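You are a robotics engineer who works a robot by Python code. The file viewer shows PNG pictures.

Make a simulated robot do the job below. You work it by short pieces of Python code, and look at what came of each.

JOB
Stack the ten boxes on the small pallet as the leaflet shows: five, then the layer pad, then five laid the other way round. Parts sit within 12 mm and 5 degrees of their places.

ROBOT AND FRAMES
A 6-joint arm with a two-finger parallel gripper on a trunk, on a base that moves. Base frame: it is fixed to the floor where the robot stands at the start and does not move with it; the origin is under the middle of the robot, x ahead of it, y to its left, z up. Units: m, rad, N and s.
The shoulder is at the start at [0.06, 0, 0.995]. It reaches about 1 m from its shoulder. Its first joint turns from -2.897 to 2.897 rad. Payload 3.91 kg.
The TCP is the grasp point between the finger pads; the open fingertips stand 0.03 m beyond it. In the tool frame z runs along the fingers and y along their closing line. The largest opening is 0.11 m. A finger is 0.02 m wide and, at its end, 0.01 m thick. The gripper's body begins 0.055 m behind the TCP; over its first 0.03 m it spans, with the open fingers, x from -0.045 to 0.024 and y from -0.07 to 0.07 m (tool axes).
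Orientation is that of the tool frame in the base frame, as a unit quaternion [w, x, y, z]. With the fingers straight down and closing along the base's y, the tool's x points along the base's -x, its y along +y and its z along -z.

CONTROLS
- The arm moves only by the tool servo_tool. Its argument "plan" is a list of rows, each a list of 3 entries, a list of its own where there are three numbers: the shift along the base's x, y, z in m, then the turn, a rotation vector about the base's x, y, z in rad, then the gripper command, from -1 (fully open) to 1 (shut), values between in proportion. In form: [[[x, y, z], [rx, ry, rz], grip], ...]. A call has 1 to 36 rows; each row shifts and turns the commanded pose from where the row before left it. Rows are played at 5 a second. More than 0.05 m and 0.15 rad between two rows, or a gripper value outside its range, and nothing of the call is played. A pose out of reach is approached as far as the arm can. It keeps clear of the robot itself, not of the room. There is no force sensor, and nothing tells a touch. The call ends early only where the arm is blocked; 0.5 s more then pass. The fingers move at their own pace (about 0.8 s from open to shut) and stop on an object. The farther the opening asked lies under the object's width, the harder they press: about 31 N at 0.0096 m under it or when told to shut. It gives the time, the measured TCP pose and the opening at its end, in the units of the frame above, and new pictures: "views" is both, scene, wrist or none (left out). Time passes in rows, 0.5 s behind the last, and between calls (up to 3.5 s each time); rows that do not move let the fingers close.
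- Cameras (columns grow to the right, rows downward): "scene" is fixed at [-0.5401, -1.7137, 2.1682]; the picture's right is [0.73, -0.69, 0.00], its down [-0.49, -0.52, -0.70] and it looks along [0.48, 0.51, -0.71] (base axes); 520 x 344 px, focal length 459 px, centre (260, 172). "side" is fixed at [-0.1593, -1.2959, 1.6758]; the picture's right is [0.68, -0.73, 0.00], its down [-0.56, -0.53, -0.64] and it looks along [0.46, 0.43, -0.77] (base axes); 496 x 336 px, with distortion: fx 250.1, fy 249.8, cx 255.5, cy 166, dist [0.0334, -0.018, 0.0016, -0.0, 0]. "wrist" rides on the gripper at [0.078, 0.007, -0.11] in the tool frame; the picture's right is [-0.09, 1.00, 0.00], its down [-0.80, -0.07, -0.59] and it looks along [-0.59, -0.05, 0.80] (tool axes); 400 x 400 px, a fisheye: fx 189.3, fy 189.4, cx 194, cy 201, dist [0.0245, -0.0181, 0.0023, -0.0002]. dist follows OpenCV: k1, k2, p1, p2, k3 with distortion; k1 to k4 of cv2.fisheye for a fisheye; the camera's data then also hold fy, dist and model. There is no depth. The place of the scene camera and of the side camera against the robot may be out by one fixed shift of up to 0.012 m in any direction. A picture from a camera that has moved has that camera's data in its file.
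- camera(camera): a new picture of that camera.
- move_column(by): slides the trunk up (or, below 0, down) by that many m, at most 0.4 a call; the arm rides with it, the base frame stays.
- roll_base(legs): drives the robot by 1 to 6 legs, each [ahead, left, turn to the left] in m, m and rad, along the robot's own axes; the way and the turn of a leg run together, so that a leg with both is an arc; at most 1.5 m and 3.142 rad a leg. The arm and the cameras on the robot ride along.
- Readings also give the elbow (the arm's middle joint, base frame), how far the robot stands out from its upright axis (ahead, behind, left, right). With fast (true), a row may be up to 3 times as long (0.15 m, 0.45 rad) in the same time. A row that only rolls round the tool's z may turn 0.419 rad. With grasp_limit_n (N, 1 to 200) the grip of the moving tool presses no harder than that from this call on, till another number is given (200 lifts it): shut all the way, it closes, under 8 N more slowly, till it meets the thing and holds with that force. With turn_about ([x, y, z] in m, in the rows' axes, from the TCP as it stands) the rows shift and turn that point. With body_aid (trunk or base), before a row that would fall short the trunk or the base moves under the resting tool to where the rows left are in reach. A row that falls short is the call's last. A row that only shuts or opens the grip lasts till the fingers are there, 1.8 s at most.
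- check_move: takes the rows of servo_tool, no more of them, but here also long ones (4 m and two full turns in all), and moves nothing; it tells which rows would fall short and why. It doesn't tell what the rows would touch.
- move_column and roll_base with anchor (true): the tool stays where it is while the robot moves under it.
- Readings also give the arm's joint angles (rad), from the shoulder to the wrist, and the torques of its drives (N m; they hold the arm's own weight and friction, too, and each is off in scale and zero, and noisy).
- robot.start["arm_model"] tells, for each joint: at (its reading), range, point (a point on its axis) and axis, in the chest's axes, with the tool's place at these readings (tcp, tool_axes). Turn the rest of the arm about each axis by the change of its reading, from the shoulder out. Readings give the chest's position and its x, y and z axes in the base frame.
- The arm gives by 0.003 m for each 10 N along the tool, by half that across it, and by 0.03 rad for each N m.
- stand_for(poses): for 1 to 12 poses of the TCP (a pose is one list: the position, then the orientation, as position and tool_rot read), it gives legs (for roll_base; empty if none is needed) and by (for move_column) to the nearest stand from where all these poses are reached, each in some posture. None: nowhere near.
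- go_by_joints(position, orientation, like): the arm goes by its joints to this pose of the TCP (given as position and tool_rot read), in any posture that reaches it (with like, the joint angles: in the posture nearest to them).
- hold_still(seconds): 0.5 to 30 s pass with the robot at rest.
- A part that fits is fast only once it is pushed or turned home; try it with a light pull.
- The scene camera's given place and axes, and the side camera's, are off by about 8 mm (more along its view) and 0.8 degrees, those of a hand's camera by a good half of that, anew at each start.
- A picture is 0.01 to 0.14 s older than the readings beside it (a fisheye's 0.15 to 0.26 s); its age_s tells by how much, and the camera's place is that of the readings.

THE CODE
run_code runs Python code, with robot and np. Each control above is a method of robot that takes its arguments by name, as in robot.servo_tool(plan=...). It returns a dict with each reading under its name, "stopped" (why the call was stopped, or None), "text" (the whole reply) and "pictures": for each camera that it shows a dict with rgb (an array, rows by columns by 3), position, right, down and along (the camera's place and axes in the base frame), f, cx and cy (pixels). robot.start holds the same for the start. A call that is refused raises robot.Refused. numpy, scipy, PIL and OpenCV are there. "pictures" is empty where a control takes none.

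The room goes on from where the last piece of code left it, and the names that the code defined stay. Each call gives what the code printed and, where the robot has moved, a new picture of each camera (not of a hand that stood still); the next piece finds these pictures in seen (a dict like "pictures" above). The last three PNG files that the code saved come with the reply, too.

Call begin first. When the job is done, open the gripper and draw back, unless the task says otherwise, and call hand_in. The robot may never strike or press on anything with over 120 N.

Request:
begin()

```text
The code runs in /workdir/runs/start0.
time: 0.0
position: [0.506, 0.0489, 1.0352]
tool_rot: [-0.001, 0.0, 1.0, 0.0]
width: 0.11
joint angles: [-0.255, 0.4, 0.0, 1.517, 0.0, 1.225, 0.255]
joint torques: [-0.06, -13.52, 0.33, -6.13, -0.73, -0.04, -0.11]
elbow: [0.1796, 0.0323, 1.4131]
trunk travel left (down, up): [-0.41, 0.13]
robot x, y, heading: [-0.0033, -0.0003, 0.005]
stands out: [0.551, 0.28, 0.28, 0.28]
chest position: [0.0007, -0.0007, 0.9957]
chest axes: [[1.0, 0.0, -0.0008], [0.0, 1.0, -0.0002], [0.0008, 0.0002, 1.0]]
at 0 s; pictures: scene, wrist, side
```

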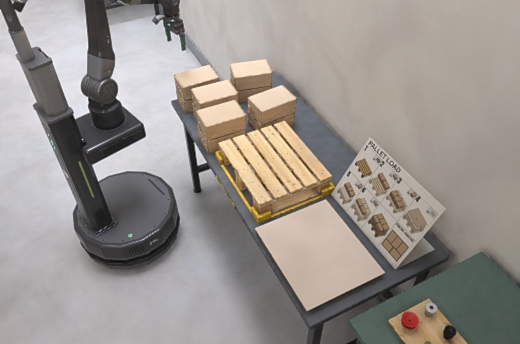

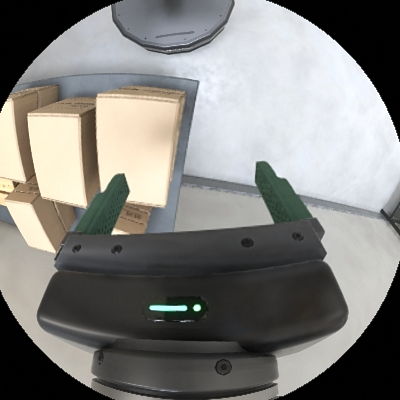

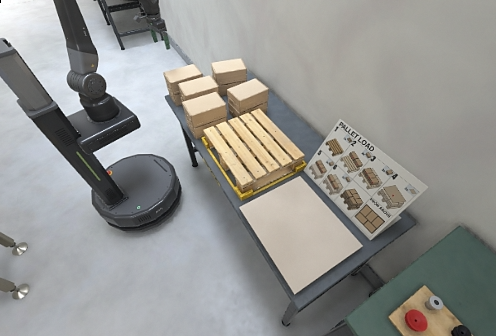

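```python
import cv2, pprint
from PIL import Image
st=robot.start
print(st.keys())
for k,v in st.items():
    if k not in('pictures',): print(k, v)
for n,p in st['pictures'].items():
    print(n,{k:v for k,v in p.items() if k!='rgb'}, p['rgb'].shape)
def save(rgb,name,s=3,box=None):
    im=Image.fromarray(np.asarray(rgb).astype(np.uint8))
    if box: im=im.crop(box)
    im=im.resize((int(im.width*s),int(im.height*s)),Image.BICUBIC); im.save(name)
save(st['pictures']['scene']['rgb'],'a.png',8,(330,130,450,275))
save(st['pictures']['side']['rgb'],'b.png',8,(300,115,435,245))
save(st['pictures']['scene']['rgb'],'c.png',4,(150,40,460,330))
```

```text
dict_keys(['stopped', 'text', 'time', 'position', 'tool_rot', 'width', 'joint angles', 'joint torques', 'elbow', 'trunk travel left (down, up)', 'robot x, y, heading', 'stands out', 'chest position', 'chest axes', 'pictures', 'arm_model'])
stopped None
text time: 0.0
position: [0.506, 0.0489, 1.0352]
tool_rot: [-0.001, 0.0, 1.0, 0.0]
width: 0.11
joint angles: [-0.255, 0.4, 0.0, 1.517, 0.0, 1.225, 0.255]
joint torques: [-0.06, -13.52, 0.33, -6.13, -0.73, -0.04, -0.11]
elbow: [0.1796, 0.0323, 1.4131]
trunk travel left (down, up): [-0.41, 0.13]
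robot x, y, heading: [-0.0033, -0.0003, 0.005]
stands out: [0.551, 0.28, 0.28, 0.28]
chest position: [0.0007, -0.0007, 0.9957]
chest axes: [[1.0, 0.0, -0.0008], [0.0, 1.0, -0.0002], [0.0008, 0.0002, 1.0]]
time 0.0
position [0.506, 0.0489, 1.0352]
tool_rot [-0.001, 0.0, 1.0, 0.0]
width 0.11
joint angles [-0.255, 0.4, 0.0, 1.517, 0.0, 1.225, 0.255]
joint torques [-0.06, -13.52, 0.33, -6.13, -0.73, -0.04, -0.11]
elbow [0.1796, 0.0323, 1.4131]
trunk travel left (down, up) [-0.41, 0.13]
robot x, y, heading [-0.0033, -0.0003, 0.005]
stands out [0.551, 0.28, 0.28, 0.28]
chest position [0.0007, -0.0007, 0.9957]
chest axes [[1.0, 0.0, -0.0008], [0.0, 1.0, -0.0002], [0.0008, 0.0002, 1.0]]
arm_model {'at': [-0.25552, 0.4002, 0.0, 1.51652, 0.0, 1.22487, 0.25552], 'range': [[-2.86234, 2.86234], [-1.46608, 2.05949], [0.0, 0.0], [0.03491, 2.6529], [-2.86234, 2.86234], [-2.00713, 2.00713], [-3.00197, 3.00197]], 'point': [[0.0593, -0.0002, -0.1798], [0.0592, -0.0002, 0.0002], [0.1077, 0.0124, 0.119], [0.1764, 0.0304, 0.4158], [0.2649, 0.0535, 0.3298], [0.5043, 0.0487, 0.247], [0.5043, 0.0487, 0.177]], 'axis': [[0.0008, 0.0002, -1.0], [-0.2527, 0.9675, 0.0], [0.0, 0.0, 0.0], [-0.2527, 0.9675, 0.0], [0.9105, 0.2378, -0.3382], [-0.2527, 0.9675, 0.0], [0.0009, 0.0002, -1.0]], 'slides': [False, False, False, False, False, False, False], 'tcp': [0.5044, 0.0487, 0.042], 'tool_axes': [[-1.0, 0.0001, -0.0009], [0.0001, 1.0, 0.0002], [0.0009, 0.0002, -1.0]]}
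scene {'position': array([-0.5401, -1.7137,  2.1682]), 'right': array([ 0.7285, -0.685 ,  0.    ]), 'down': array([-0.4879, -0.5189, -0.7019]), 'along': array([ 0.4808,  0.5114, -0.7123]), 'f': 459.3, 'cx': 260.0, 'cy': 172.0, 'age_s': 0.051} (344, 520, 3)
wrist {'position': array([0.4285, 0.0566, 1.1454]), 'right': array([ 0.0874,  0.9962, -0.0012]), 'down': array([ 0.8009, -0.0696,  0.5947]), 'along': array([ 0.5923, -0.053 , -0.8039]), 'f': 189.3, 'cx': 194.0, 'cy': 201.0, 'fy': 189.4, 'dist': array([ 0.0245, -0.0181,  0.0023, -0.0002]), 'model': 'fisheye', 'age_s': 0.181} (400, 400, 3)
side {'position': array([-0.1593, -1.2959,  1.6758]), 'right': array([ 0.6838, -0.7297,  0.    ]), 'down': array([-0.5636, -0.5282, -0.6351]), 'along': array([ 0.4634,  0.4343, -0.7724]), 'f': 250.1, 'cx': 255.5, 'cy': 166.0, 'fy': 249.8, 'dist': array([ 0.0334, -0.018 ,  0.0016, -0.    ,  0.    ]), 'model': 'radial', 'age_s': 0.041} (336, 496, 3)
at 0 s; pictures: a.png, b.png, c.png
```

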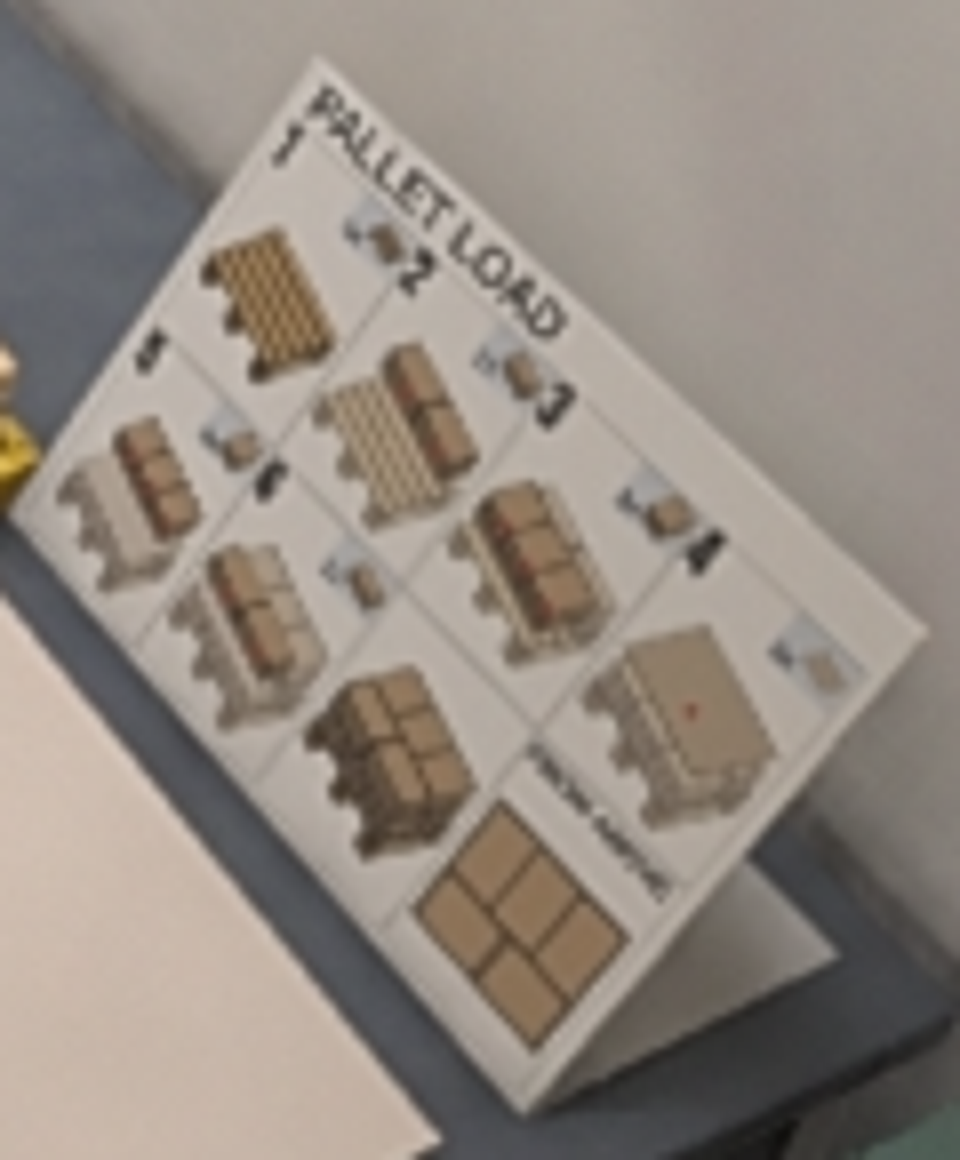

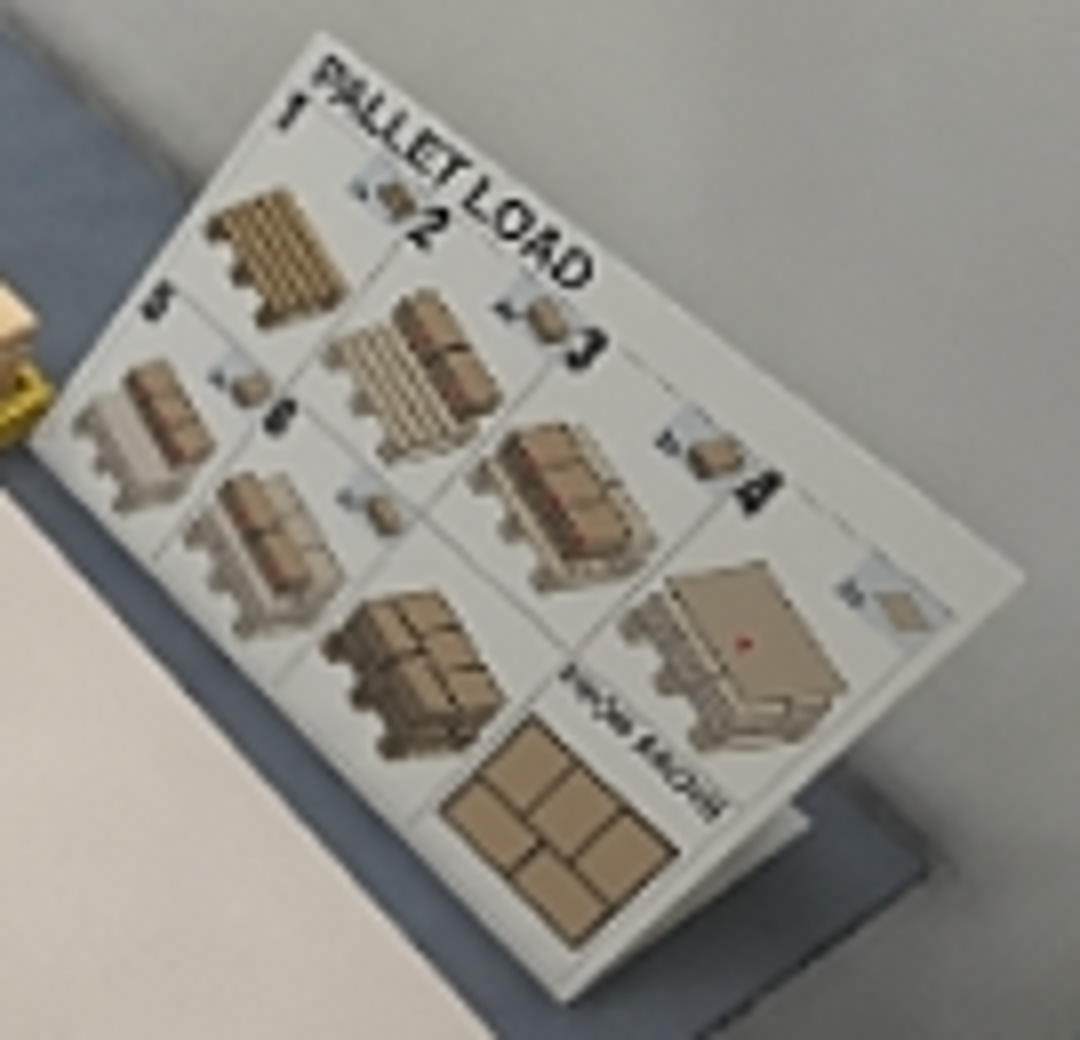

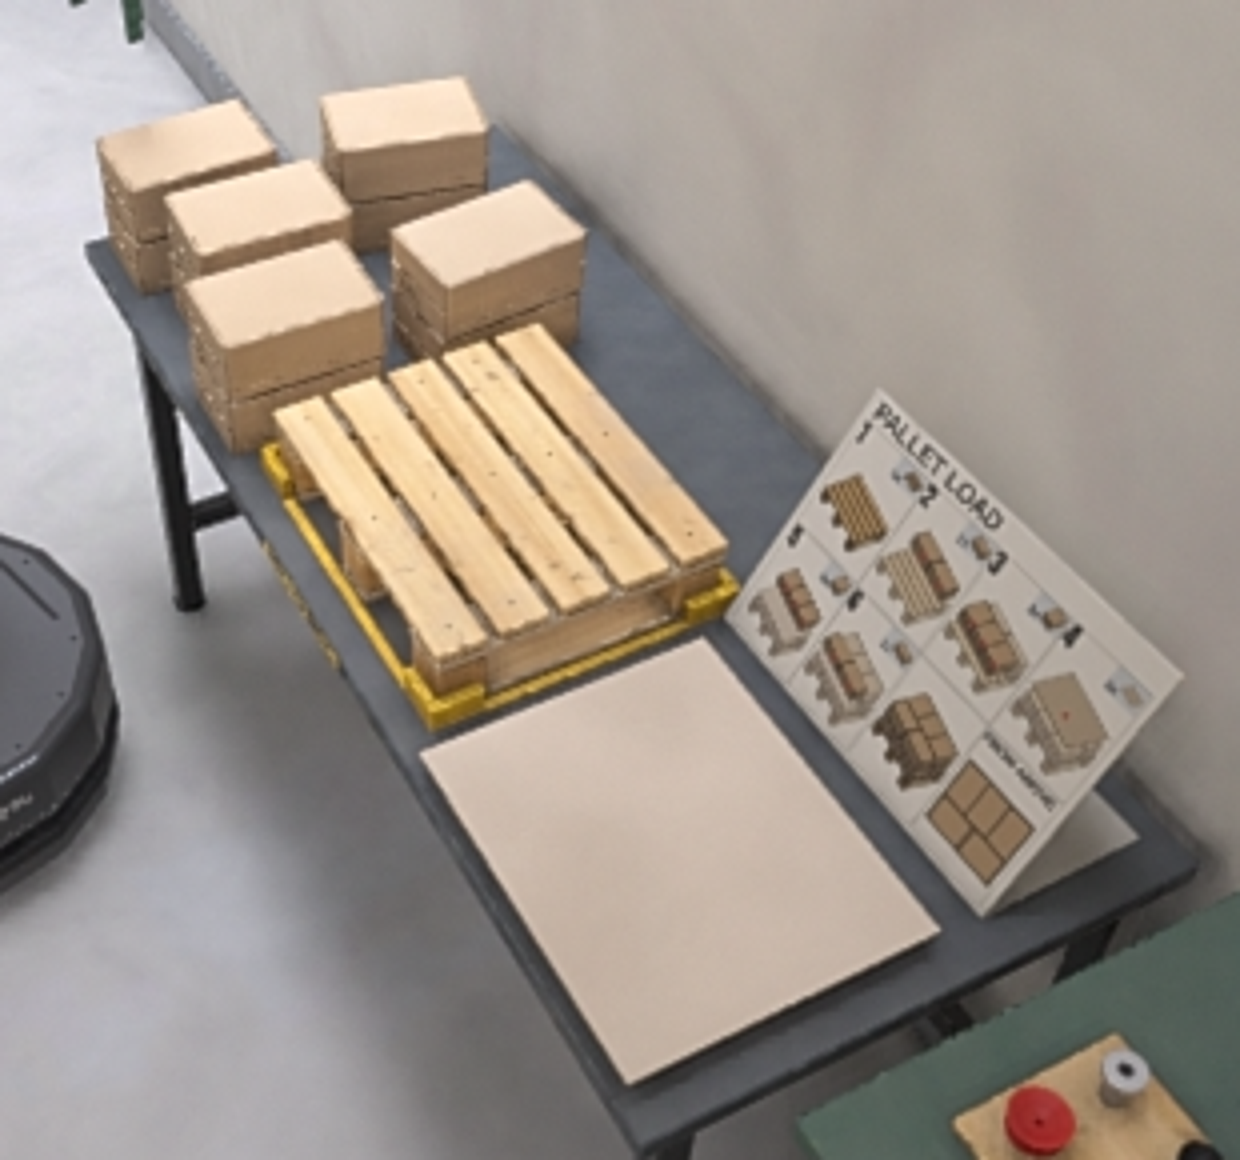

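```python
from scipy.spatial.transform import Rotation as Rot
def camR(p): return np.array([p['right'],p['down'],p['along']],float)
def proj(p,X):
    X=np.atleast_2d(np.asarray(X,float)); c=(X-p['position'])@camR(p).T
    m=p.get('model'); fx=p['f']; fy=p.get('fy',fx)
    if m=='fisheye':
        r=np.hypot(c[:,0],c[:,1]); th=np.arctan2(r,c[:,2]); k=p['dist']
        td=th*(1+k[0]*th**2+k[1]*th**4+k[2]*th**6+k[3]*th**8)
        s=td/np.maximum(r,1e-12); x=c[:,0]*s; y=c[:,1]*s
    else:
        x=c[:,0]/c[:,2]; y=c[:,1]/c[:,2]
        if m=='radial':
            k1,k2,p1,p2,k3=p['dist']; r2=x*x+y*y; d=1+k1*r2+k2*r2**2+k3*r2**3
            x,y=x*d+2*p1*x*y+p2*(r2+2*x*x), y*d+p1*(r2+2*y*y)+2*p2*x*y
    return np.c_[fx*x+p['cx'],fy*y+p['cy']]
def ray(p,uv):
    uv=np.atleast_2d(np.asarray(uv,float)); m=p.get('model'); fx=p['f']; fy=p.get('fy',fx)
    x=(uv[:,0]-p['cx'])/fx; y=(uv[:,1]-p['cy'])/fy
    if m=='fisheye':
        td=np.hypot(x,y); th=td.copy(); k=p['dist']
        for _ in range(20):
            th=td/(1+k[0]*th**2+k[1]*th**4+k[2]*th**6+k[3]*th**8)
        s=np.sin(th)/np.maximum(td,1e-12); c=np.c_[x*s,y*s,np.cos(th)]
    else:
        if m=='radial':
            k1,k2,p1,p2,k3=p['dist']; x0,y0=x.copy(),y.copy()
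            for _ in range(20):
                r2=x*x+y*y; d=1+k1*r2+k2*r2**2+k3*r2**3
                x,y=(x0-2*p1*x*y-p2*(r2+2*x*x))/d,(y0-p1*(r2+2*y*y)-2*p2*x*y)/d
        c=np.c_[x,y,np.ones_like(x)]; c/=np.linalg.norm(c,axis=1)[:,None]
    return c@np.linalg.inv(camR(p)).T
def onz(p,uv,z):
    d=ray(p,uv); t=(z-p['position'][2])/d[:,2]; return p['position']+d*t[:,None]
def tri(obs):
    A=np.zeros((3,3)); b=np.zeros(3)
    for p,uv in obs:
        d=ray(p,uv)[0]; d/=np.linalg.norm(d); M=np.eye(3)-np.outer(d,d); A+=M; b+=M@p['position']
    X=np.linalg.solve(A,b); return X,[np.round(proj(p,X)[0]-uv,1) for p,uv in obs]
P0=st['pictures']
save(P0['side']['rgb'],'a.png',4,(150,40,460,330))
save(P0['wrist']['rgb'],'b.png',3)
np.set_printoptions(precision=4,suppress=True,linewidth=150)
```

```text
at 0 s; pictures: a.png, b.png
```

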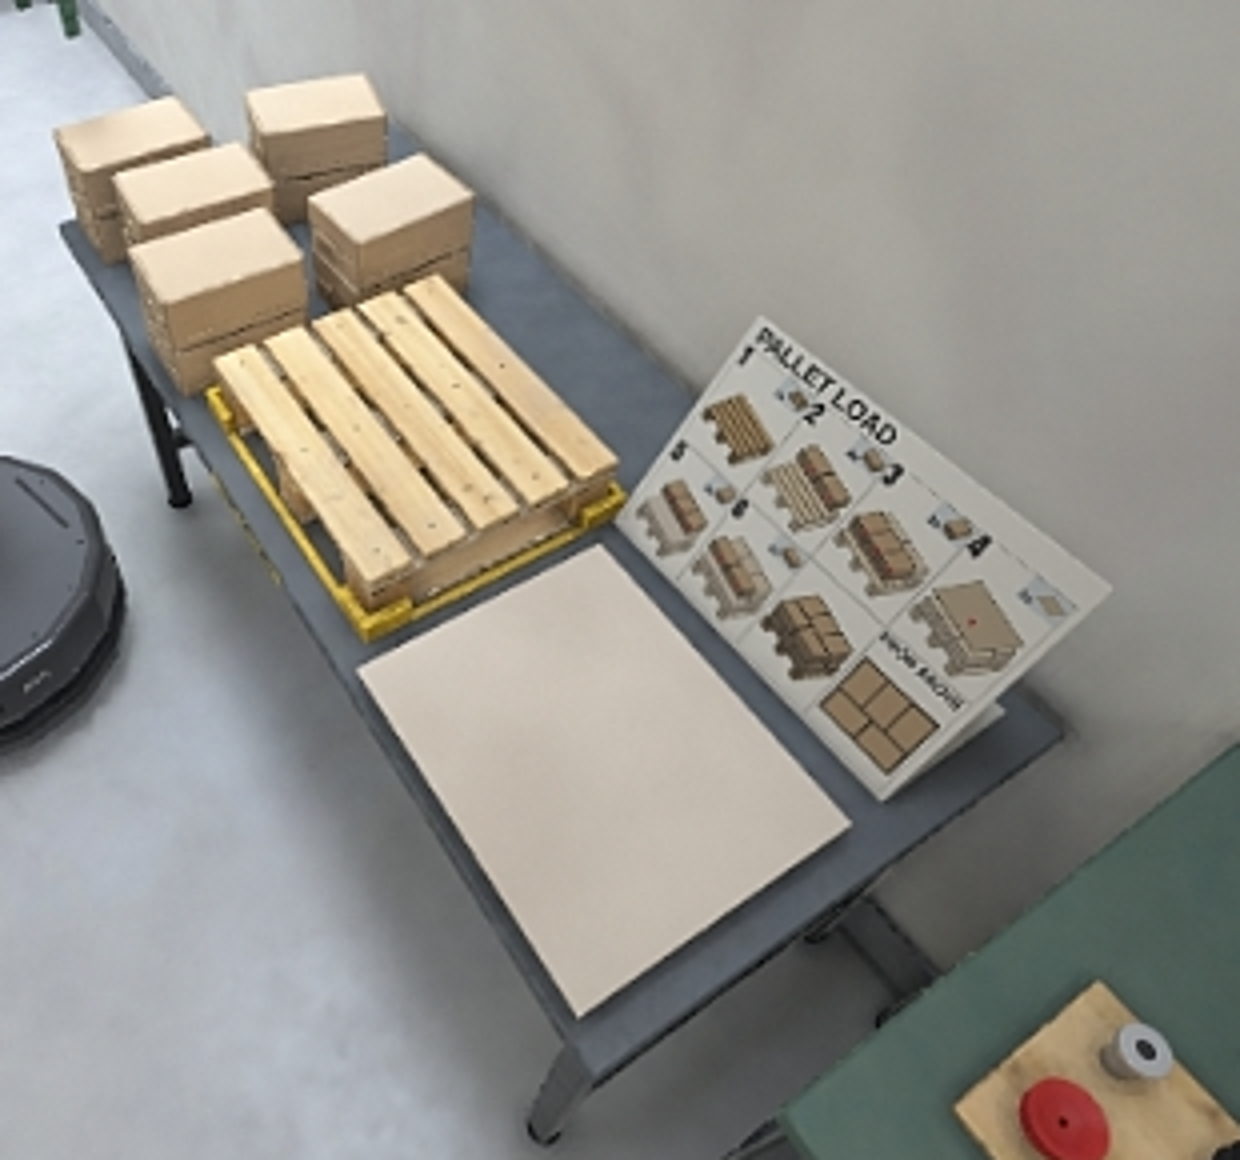

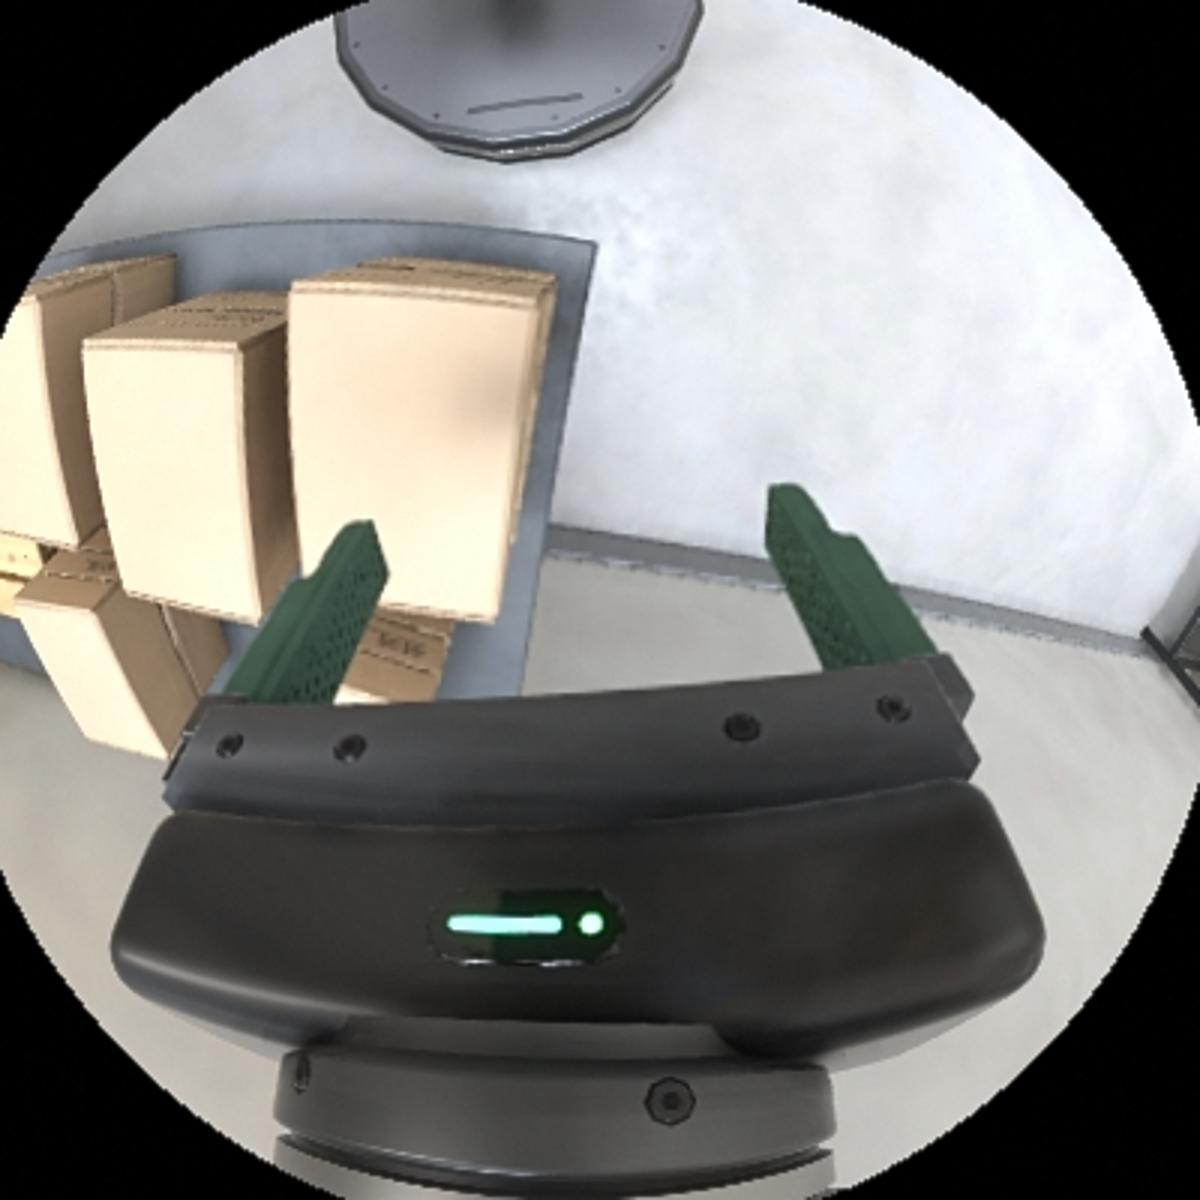

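```python
sc,sd,wr=P0['scene'],P0['side'],P0['wrist']
S=lambda x,y:(sc,np.array([150+x/4,40+y/4]))
D=lambda x,y:(sd,np.array([150+x/4,40+y/4]))
W=lambda x,y:(wr,np.array([x/3,y/3]))
pts={'A--':[S(135,193),D(80,172),W(290,293)],'A-+':[S(98,140),D(54,131),W(533,307)],'A++':[S(238,99),D(173,96),W(495,622)],
'B--':[S(203,255),D(143,226),W(82,348)],'B-+':[S(165,195),D(114,176),W(240,352)],'B++':[S(310,159),D(238,142),W(258,622)],'B+-':[S(349,210),D(273,187),W(124,593)],
'tab':[S(86,243),D(60,224),W(598,242)],
'pal-+':[S(274,411),D(213,360)],'pal++':[S(539,324),D(440,275)],'pal+-':[S(728,545),D(618,462)],'pal--':[S(436,657),D(369,581)],
'pad-+':[S(419,753),D(357,669)],'pad++':[S(704,638),D(600,544)],'pad+-':[S(941,931),D(852,824)],'pad--':[S(630,1083),D(580,1016)],
'leafTL':[S(879,388),D(760,316)],'leafTR':[S(1185,676),D(1113,588)],'leafBR':[S(983,917),D(882,801)],'leafBL':[S(724,615),D(615,522)],
'tab--':[S(643,1155),D(595,1075)],'tab+-':[S(1197,860),D(1064,728)]}
for k,v in pts.items(): print(k,*tri(v))
```

```text
A-- [ 0.4393 -0.0955  0.873 ] [array([-5.4, -0.7]), array([2.8, 1.4]), array([-3.1,  7.8])]
A-+ [0.4717 0.023  0.8757] [array([-5.1, -0.6]), array([1.9, 1.1]), array([-4.8,  9.9])]
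A++ [ 0.6596 -0.0225  0.8697] [array([-4.7,  0.2]), array([2.6, 1.6]), array([-1.1,  7.4])]
B-- [ 0.4235 -0.2551  0.8713] [array([-4.7,  0.1]), array([2.3, 1. ]), array([-1.5,  6.3])]
B-+ [ 0.4632 -0.1327  0.8737] [array([-4.3, -0. ]), array([1.8, 1.1]), array([-2.1,  8. ])]
B++ [ 0.6415 -0.1941  0.8716] [array([-4. ,  0.1]), array([2.2, 1.5]), array([-0.6,  5.5])]
B+- [ 0.6026 -0.3132  0.873 ] [array([-3.9,  0.8]), array([2.1, 0.8]), array([-0.4,  4.7])]
tab [0.4478 0.0566 0.7123] [array([-5.2, -0.7]), array([1.4, 0.9]), array([-4.3,  7.4])]
pal-+ [ 0.183  -0.7311  1.0909] [array([-0., -1.]), array([0.1, 1. ])]
pal++ [ 0.8887 -0.3731  0.5895] [array([-2.2, -1.4]), array([1.8, 1. ])]
pal+- [ 0.76   -0.8329  0.5788] [array([-0.5,  0.8]), array([ 0.4, -0.7])]
pal-- [ 0.2747 -0.8245  0.7621] [array([-2.9, -0.4]), array([2.6, 0.3])]
pad-+ [ 0.2075 -0.8707  0.7088] [array([-3. , -0.5]), array([2.7, 0.3])]
pad++ [ 0.641  -0.8971  0.5539] [array([-1.2,  1.1]), array([ 1., -1.])]
pad+- [ 0.4556 -1.3437  0.6495] [array([-1.4,  1.2]), array([ 1.2, -1.1])]
pad-- [ 0.1061 -1.2541  0.6874] [array([-2.8,  0.6]), array([ 2.6, -0.7])]
leafTL [ 0.8582 -0.9306  0.8408] [array([-0. , -0.7]), array([0. , 0.6])]
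leafTR [ 0.6771 -1.397   0.8968] [array([-0.1,  0.3]), array([ 0.1, -0.3])]
leafBR [ 0.5179 -1.3558  0.621 ] [array([-1.2,  1.1]), array([ 1., -1.])]
leafBL [ 0.696  -0.8838  0.5414] [array([-1. ,  1.1]), array([ 0.8, -0.9])]
tab-- [ 0.0914 -1.2904  0.6268] [array([-2.5,  0.6]), array([ 2.3, -0.6])]
tab+- [ 0.7379 -1.464   0.6182] [array([-0.2,  0.3]), array([ 0.2, -0.3])]
at 0 s; pictures: none, as the robot has not moved
```

```python
import pickle
def q2R(q): return Rot.from_quat([q[1],q[2],q[3],q[0]])
def R2q(R):
    q=R.as_quat(); return [q[3],q[0],q[1],q[2]]
cur={'r':st,'g':-1.0}
def pose(): return np.array(cur['r']['position'],float), q2R(cur['r']['tool_rot'])
Rdown=Rot.from_matrix(np.diag([-1.,1,-1]))
def Rd(yaw,pitch=0.0):
    # yaw in deg about z; pitch>0 leans the fingers toward the yawed +x
    return Rot.from_euler('z',yaw,degrees=True)*Rot.from_euler('y',-pitch,degrees=True)*Rdown
def rows_to(p0,R0,p1,R1,g,v=0.04,w=0.12):
    d=np.asarray(p1)-p0; rv=(R1*R0.inv()).as_rotvec()
    n=int(max(1,np.ceil(np.linalg.norm(d)/v),np.ceil(np.linalg.norm(rv)/w)))
    return [[list(map(float,d/n)),list(map(float,rv/n)),float(g)] for _ in range(n)]
def play(rows,**kw):
    r=None
    for i in range(0,len(rows),36):
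        r=robot.servo_tool(plan=rows[i:i+36],**kw); cur['r']=r
        if r['stopped']: print('STOPPED',r['stopped']); break
    return r
def go(p,R=None,g=None,v=0.04,w=0.12,**kw):
    p0,R0=pose()
    if R is None: R=R0
    if g is not None: cur['g']=g
    r=play(rows_to(p0,R0,np.asarray(p,float),R,cur['g'],v,w),**kw)
    p1,R1=pose(); e=np.linalg.norm(p1-p); er=np.degrees((R1*R.inv()).magnitude())
    if e>0.004 or er>1.2: print('off target',p1-p,er)
    return r
shots=[]
def shot(name=None):
    h=robot.hold_still(seconds=0.5); cur['r']=h
    r=robot.camera(camera='wrist'); p=dict(r['pictures']['wrist']); p['tcp']=np.array(h['position']); p['q']=np.array(h['tool_rot']); p['name']=name
    shots.append(p); return len(shots)-1
def mont(ids,name,s=1.5,cols=2):
    ims=[cv2.resize(np.asarray(shots[i]['rgb']).astype(np.uint8),None,fx=s,fy=s,interpolation=cv2.INTER_CUBIC) for i in ids]
    while len(ims)%cols: ims.append(np.zeros_like(ims[0]))
    Image.fromarray(np.vstack([np.hstack(ims[i:i+cols]) for i in range(0,len(ims),cols)])).save(name)
shot()
go([0.506,0.049,1.13]); 
go([0.55,-0.10,1.15],Rd(-15,-15)); shot()
go([0.62,-0.25,1.15],Rd(-15,-15)); shot()
go([0.45,-0.45,1.15],Rd(-15,-15)); shot()
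print(cur['r']['text'])
mont([0,1,2,3],'a.png')
```

```text
off target [-0.0144  0.0314 -0.0019] 0.2254444890123744
time: 8.5
position: [0.4497, -0.4534, 1.1501]
tool_rot: [-0.128, 0.128, 0.983, 0.017]
width: 0.11
joint angles: [0.712, 0.799, 0.0, 0.599, -0.12, 1.974, -0.485]
joint torques: [0.1, -22.73, 0.58, -6.81, -0.84, 0.16, -0.15]
elbow: [0.2675, -0.1788, 1.33]
trunk travel left (down, up): [-0.41, 0.13]
robot x, y, heading: [-0.0033, -0.0003, 0.005]
stands out: [0.591, 0.28, 0.28, 0.527]
chest position: [0.0012, -0.002, 0.9942]
chest axes: [[1.0, 0.0, -0.0011], [0.0, 1.0, 0.0015], [0.0011, -0.0015, 1.0]]
at 9 s; pictures: scene, wrist, side, a.png
```

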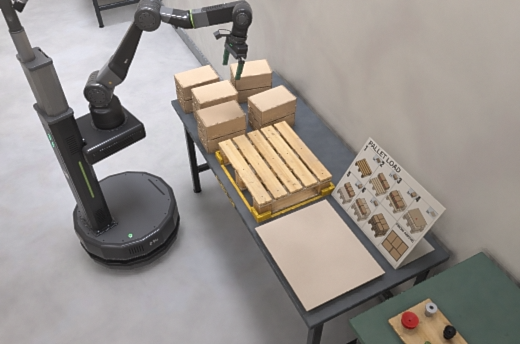

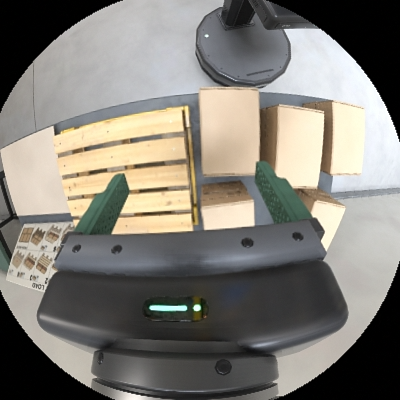

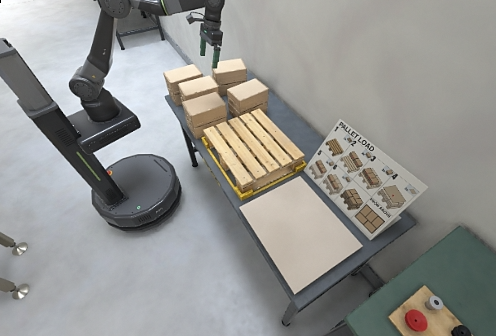

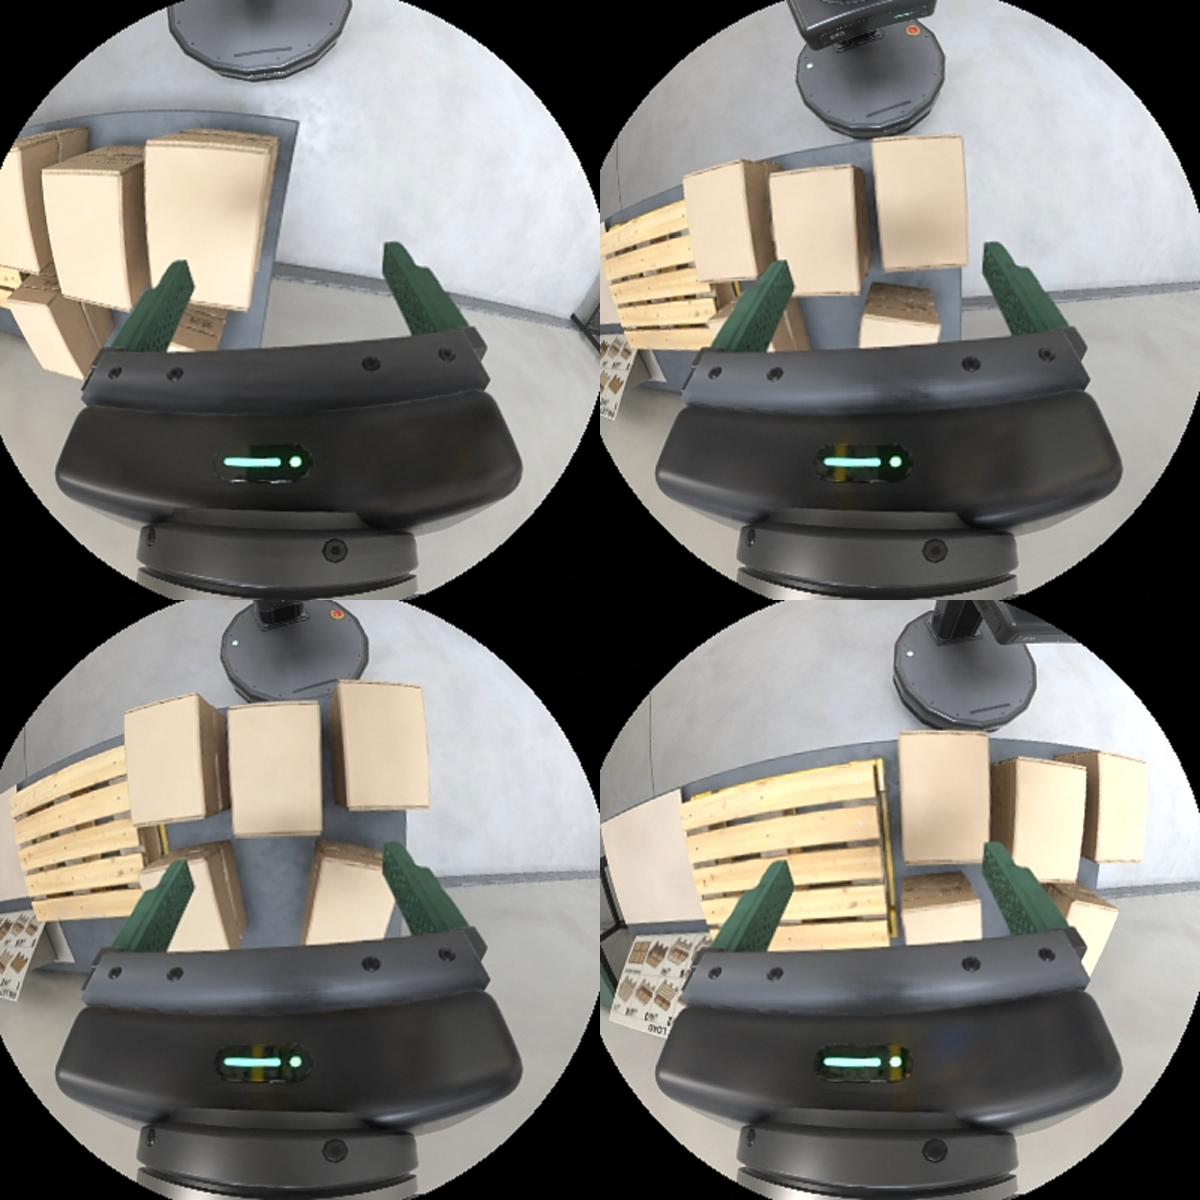

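```python
def M(i,x,y):
    x=x%600;y=y%600
    return (shots[i],np.array([x/1.5,y/1.5]))
pts={'A--':[M(0,145,146),M(1,872,140),M(2,337,682)],'A-+':[M(0,266,153),M(1,961,136),M(2,421,686),M(3,1146,761)],'A++':[M(0,247,311),M(1,967,266),M(2,429,807),M(3,1142,861)],'A+-':[M(1,883,271),M(2,349,810),M(3,1096,863)],
'B--':[M(0,41,174),M(1,769,175),M(2,229,706),M(3,1015,757)],'B-+':[M(0,120,176),M(1,852,166),M(2,318,702),M(3,1086,767)],'B++':[M(0,129,311),M(1,860,294),M(2,321,834)],
'C--':[M(1,682,178),M(2,124,713),M(3,899,731)],'C-+':[M(1,743,161),M(2,196,694),M(3,988,733)],'C++':[M(1,756,277),M(2,207,816),M(3,987,865)],'C+-':[M(1,696,281),M(2,134,825),M(3,904,863)],
}
X={}
for k,v in pts.items():
    X[k],e=tri(v); print(k,X[k],e)
for a,b in [('A--','A-+'),('A-+','A++'),('A+-','A++'),('B--','B-+'),('B-+','B++'),('C--','C-+'),('C-+','C++'),('C+-','C++')]: print(a,b,np.linalg.norm(X[a]-X[b]))
```

```text
A-- [ 0.4254 -0.0896  0.8716] [array([-0.9, -1.7]), array([-0.,  1.]), array([0.8, 0.2])]
A-+ [0.4553 0.0304 0.872 ] [array([ 0.1, -2.1]), array([ 0.1, -0.4]), array([-0.6,  0. ]), array([0.5, 1.5])]
A++ [ 0.6376 -0.018   0.8729] [array([-0.5, -0.8]), array([ 0.1, -0.9]), array([0.2, 0.2]), array([0.2, 0.9])]
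A+- [ 0.6067 -0.1388  0.8699] [array([ 0.5, -0.2]), array([-0.6, -0.4]), array([0.1, 0.5])]
B-- [ 0.4076 -0.2478  0.8687] [array([-0.2, -3.2]), array([-0.1,  0.1]), array([-1.1,  1.3]), array([1.7, 1.5])]
B-+ [ 0.4471 -0.1274  0.8706] [array([-0.7, -2.7]), array([-0.1, -0.4]), array([0.1, 0.2]), array([0.5, 2. ])]
B++ [ 0.6283 -0.1865  0.8709] [array([0.2, 0.1]), array([-0.4, -0.1]), array([0.2, 0. ])]
C-- [ 0.3257 -0.4018  0.8691] [array([ 0.1, -0.9]), array([-0.4, -0.5]), array([0.1, 1.7])]
C-+ [ 0.3628 -0.2813  0.8674] [array([-0.6, -0.9]), array([ 0.6, -0.5]), array([-0.3,  1.5])]
C++ [ 0.5456 -0.3369  0.8677] [array([0.9, 0.4]), array([-1.4,  0.8]), array([ 0.5, -1.3])]
C+- [ 0.5047 -0.4571  0.8701] [array([ 1.4, -0.1]), array([-1.9, -0.1]), array([0.4, 0.2])]
A-- A-+ 0.12370884954069764
A-+ A++ 0.18861611927588637
A+- A++ 0.1247230017695256
B-- B-+ 0.12674469956393783
B-+ B++ 0.1905510392609813
C-- C-+ 0.12608079945731543
C-+ C++ 0.19108677053044235
C+- C++ 0.12697913583147044
at 9 s; pictures: none, as the robot has not moved
```

```python
print('feet',onz(sd,[[22,248],[22,291],[0,240],[0,285]],0))
print('far bench',onz(sd,[[123,49],[167,48]],0), onz(sc,[[103,28]],0))
print('table legs',onz(sd,[[194.5,166],[286,325]],0),onz(sc,[[197,192]],0))
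print('robot base',onz(sd,[[137,195]],0.1),onz(sc,[[126,220]],0.1))
print('green',onz(sd,[[346,319],[460,226]],0.7),onz(sc,[[350,320],[483,252]],0.7))
print('view corners',onz(sd,[[0,0],[0,168],[0,335],[200,335]],0),onz(sc,[[0,0],[0,172],[0,343],[200,343]],0))
for z in (0.70,):
    print('table',onz(sc,[S(86,243)[1],S(643,1155)[1],S(1197,860)[1],S(497,125)[1]],z))
    print('table',onz(sd,[D(60,224)[1],D(595,1075)[1],D(1064,728)[1]],z))
print(tri([M(0,299,121),M(1,963,136)]))
save(shots[3]['rgb'],'a.png',3)
save(shots[2]['rgb'],'b.png',3)
```

```text
feet [[-0.7527  0.3079  0.    ]
 [-0.8411  0.0109  0.    ]
 [-0.8383  0.4821  0.    ]
 [-0.9241  0.1486  0.    ]]
far bench [[1.1271 2.4305 0.    ]
 [1.5639 2.0185 0.    ]] [[1.1548 2.2872 0.    ]]
table legs [[ 0.4851  0.0318  0.    ]
 [ 0.1152 -1.2748  0.    ]] [[ 0.5096 -0.0128  0.    ]]
robot base [[-0.0158  0.0402  0.1   ]] [[0.0319 0.0159 0.1   ]]
green [[ 0.151  -1.4181  0.7   ]
 [ 0.7736 -1.5898  0.7   ]] [[ 0.1895 -1.3853  0.7   ]
 [ 0.7786 -1.5582  0.7   ]]
view corners [[ 0.5225  5.9477  0.    ]
 [-0.6516  1.2187  0.    ]
 [-1.003  -0.148   0.    ]
 [-0.2458 -0.9567  0.    ]] [[ 0.6714  3.5621  0.    ]
 [-0.3319  1.0234  0.    ]
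 [-0.7924 -0.1415  0.    ]
 [-0.0858 -0.8059  0.    ]]
table [[ 0.4725  0.0477  0.7   ]
 [ 0.0689 -1.3149  0.7   ]
 [ 0.6722 -1.4769  0.7   ]
 [ 1.0653 -0.1255  0.7   ]]
table [[ 0.4548  0.0884  0.7   ]
 [ 0.0669 -1.2861  0.7   ]
 [ 0.6667 -1.4509  0.7   ]]
(array([0.4361, 0.068 , 0.7404]), [array([1.3, 2. ]), array([-1.2, -1.2])])
at 9 s; pictures: a.png, b.png
```

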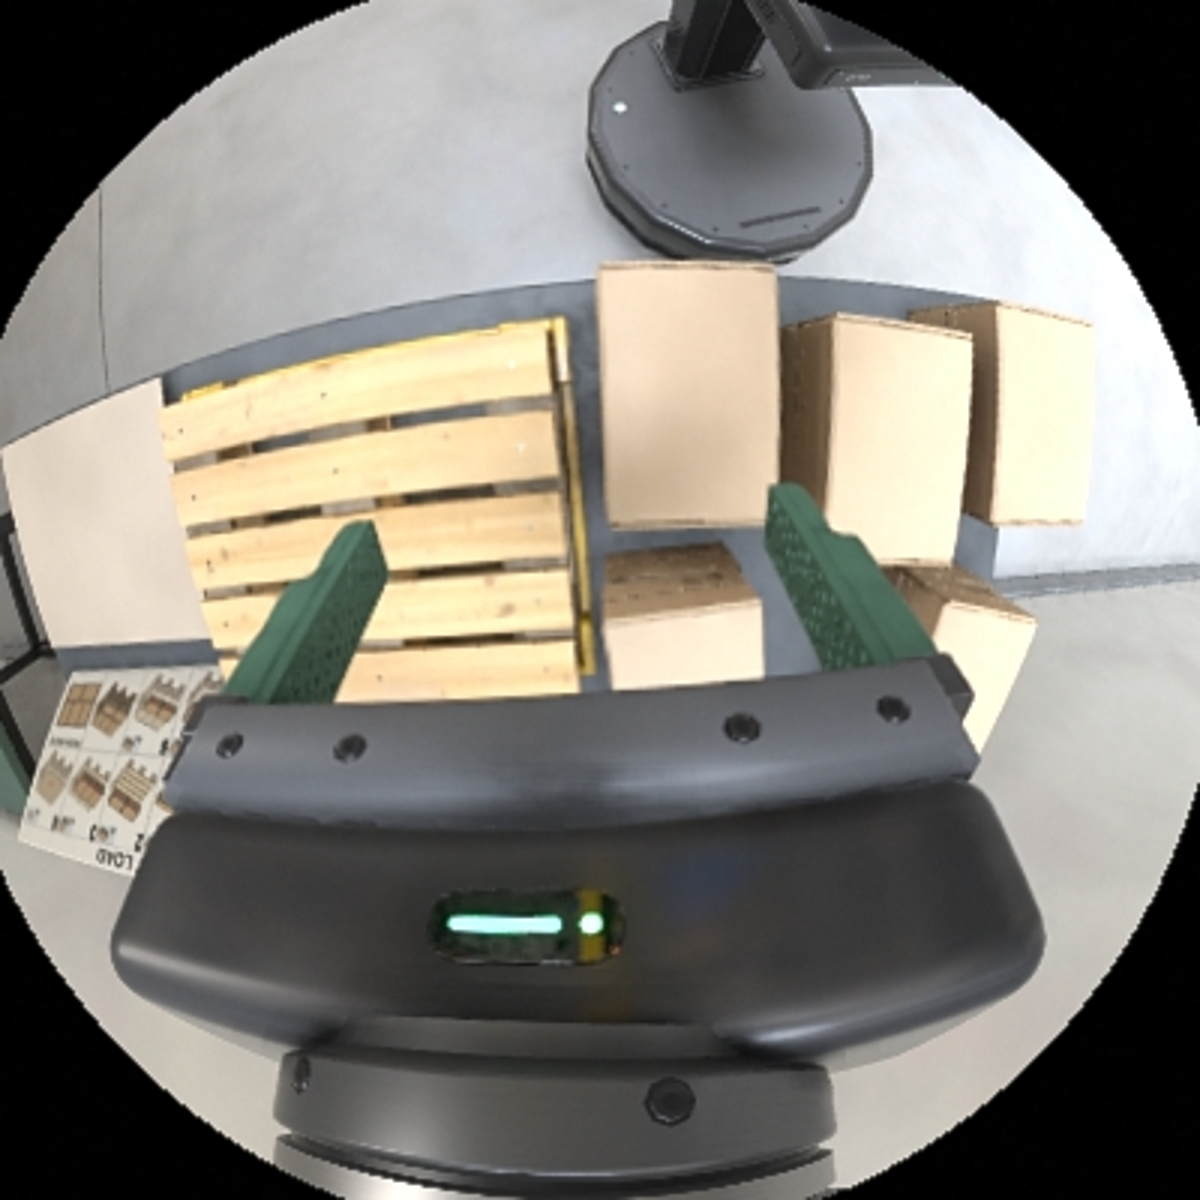

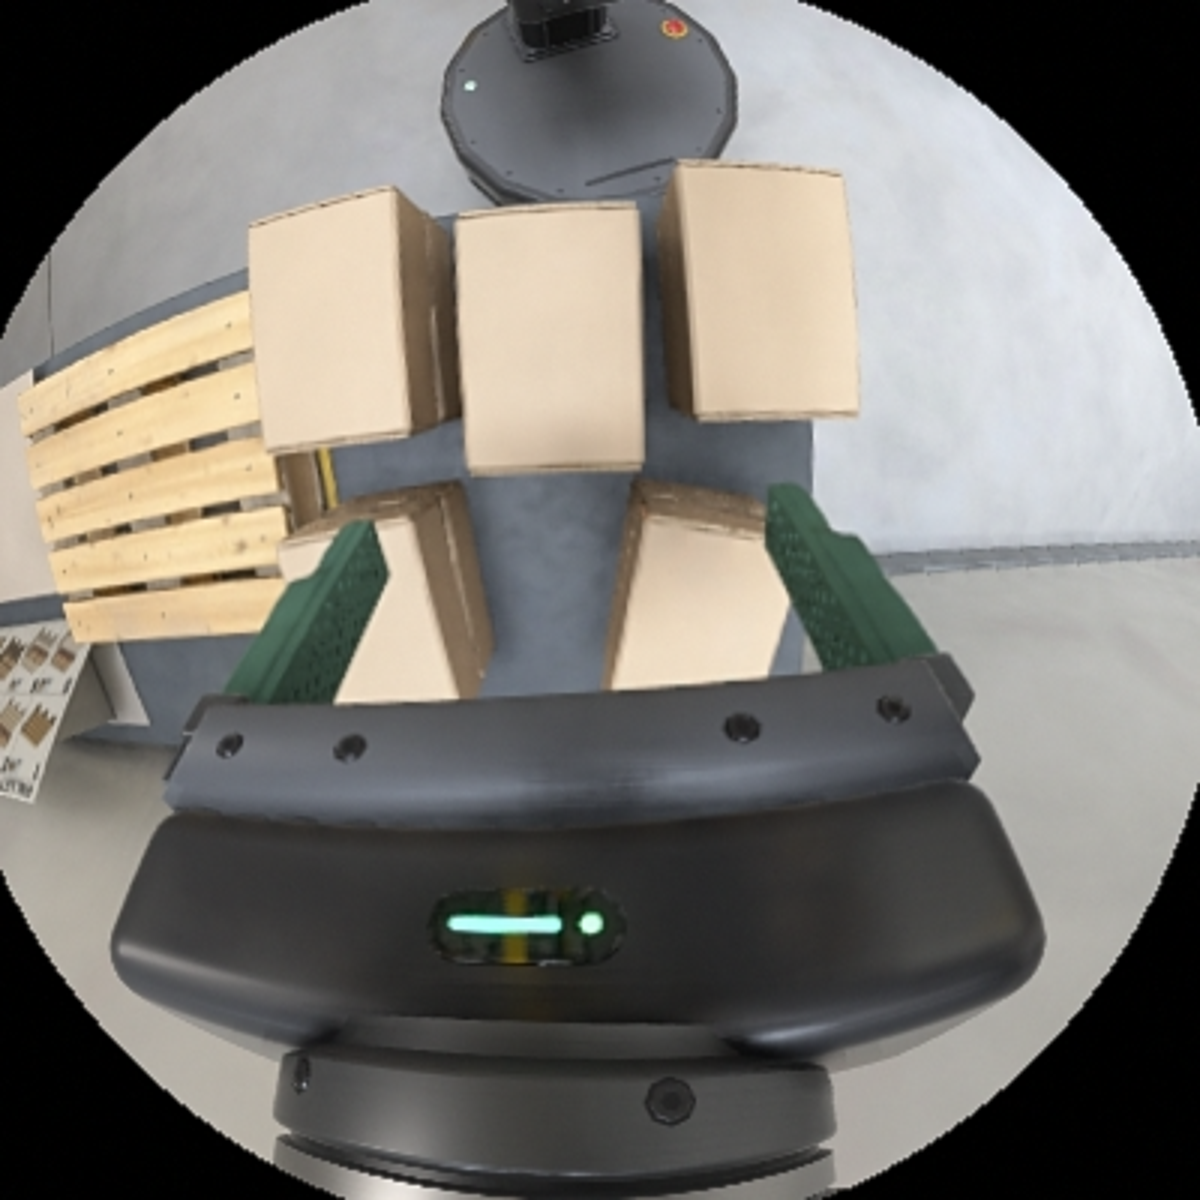

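```python
TY=-16.0; TO=np.array([0.445,0.07,0.0]); RT=Rot.from_euler('z',TY,degrees=True)
def B(u,v=None,z=None):
    X=np.array(u,float) if v is None else np.array([u,v,z],float)
    return RT.apply(X)+TO
def T(X): return RT.inv().apply(np.asarray(X,float)-TO)
def basepose():
    x,y,h=cur['r']['robot x, y, heading']; t=T([x,y,0]); return t[0],t[1],np.degrees(h)-TY
def base_to(u,v,hd=0.0,**kw):
    x,y,h=cur['r']['robot x, y, heading']; tgt=B(u,v,0); h1=np.radians(TY+hd)
    d=Rot.from_euler('z',-h1).apply(tgt-np.array([x,y,0]))
    legs=[]
    if abs(h1-h)>0.012: legs.append([0,0,float(h1-h)])
    else: d=Rot.from_euler('z',-h).apply(tgt-np.array([x,y,0]))
    if np.hypot(d[0],d[1])>0.005: legs.append([float(d[0]),float(d[1]),0])
    if not legs: return
    r=robot.roll_base(legs=legs,**kw); cur['r']=r
    if r['stopped']: print('BASE STOPPED',r['stopped'])
    print('base',np.round(basepose(),3),'tcp',T(r['position']))
def Rt(yaw=0,pitch=0,roll=0): return Rd(TY+yaw,pitch)*Rot.from_euler('z',roll,degrees=True)
def gt(u,v,z,R=None,**kw): return go(B(u,v,z),R,**kw)
go([0.5,0.0,1.12],Rd(0,0))
base_to(-0.62,-0.30)
print(cur['r']['text'])
gt(-0.12,-0.30,1.10,Rt(0,0))
gt(-0.10,-0.30,0.92,Rt(0,30)); a=shot()
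gt(-0.06,-0.50,0.90,Rt(0,30)); b=shot()
gt(-0.06,-0.12,0.90,Rt(0,30)); c=shot()
print(cur['r']['text'])
for i,n in zip((a,b,c),'abc'): save(shots[i]['rgb'][::-1,::-1],n+'.png',3,(0,100,400,400))
```

```text
off target [-0.0033  0.0035  0.0031] 0.5842995316732679
base [-0.614 -0.291 -0.558] tcp [-0.1161 -0.2971  1.1227]
time: 14.8
position: [0.2515, -0.1836, 1.1227]
tool_rot: [0.0, 0.15, 0.989, 0.001]
width: 0.11
joint angles: [-0.154, 0.3, 0.0, 1.388, 0.002, 1.452, 0.164]
joint torques: [-0.66, -11.85, 0.39, -6.81, -0.94, 0.04, -0.15]
elbow: [-0.0907, -0.0702, 1.4184]
trunk travel left (down, up): [-0.41, 0.13]
robot x, y, heading: [-0.225, -0.0407, -0.289]
stands out: [0.543, 0.28, 0.28, 0.28]
chest position: [-0.2247, -0.0445, 0.9941]
chest axes: [[0.9578, -0.2873, -0.0012], [0.2873, 0.9578, -0.0004], [0.0012, 0.0, 1.0]]
time: 24.2
position: [0.3545, -0.0294, 0.9004]
tool_rot: [0.256, 0.133, 0.957, -0.036]
width: 0.11
joint angles: [-0.504, 0.637, 0.0, 1.892, -1.054, 0.279, 1.473]
joint torques: [-0.24, -15.69, 0.43, -3.7, -0.33, -0.1, -0.16]
elbow: [0.0407, -0.0156, 1.3699]
trunk travel left (down, up): [-0.41, 0.13]
robot x, y, heading: [-0.2252, -0.0408, -0.289]
stands out: [0.578, 0.28, 0.28, 0.28]
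chest position: [-0.2254, -0.0433, 0.9944]
chest axes: [[0.9578, -0.2873, -0.0009], [0.2873, 0.9578, -0.0007], [0.0011, 0.0004, 1.0]]
at 24 s; pictures: scene, wrist, side, a.png, b.png, c.png
```

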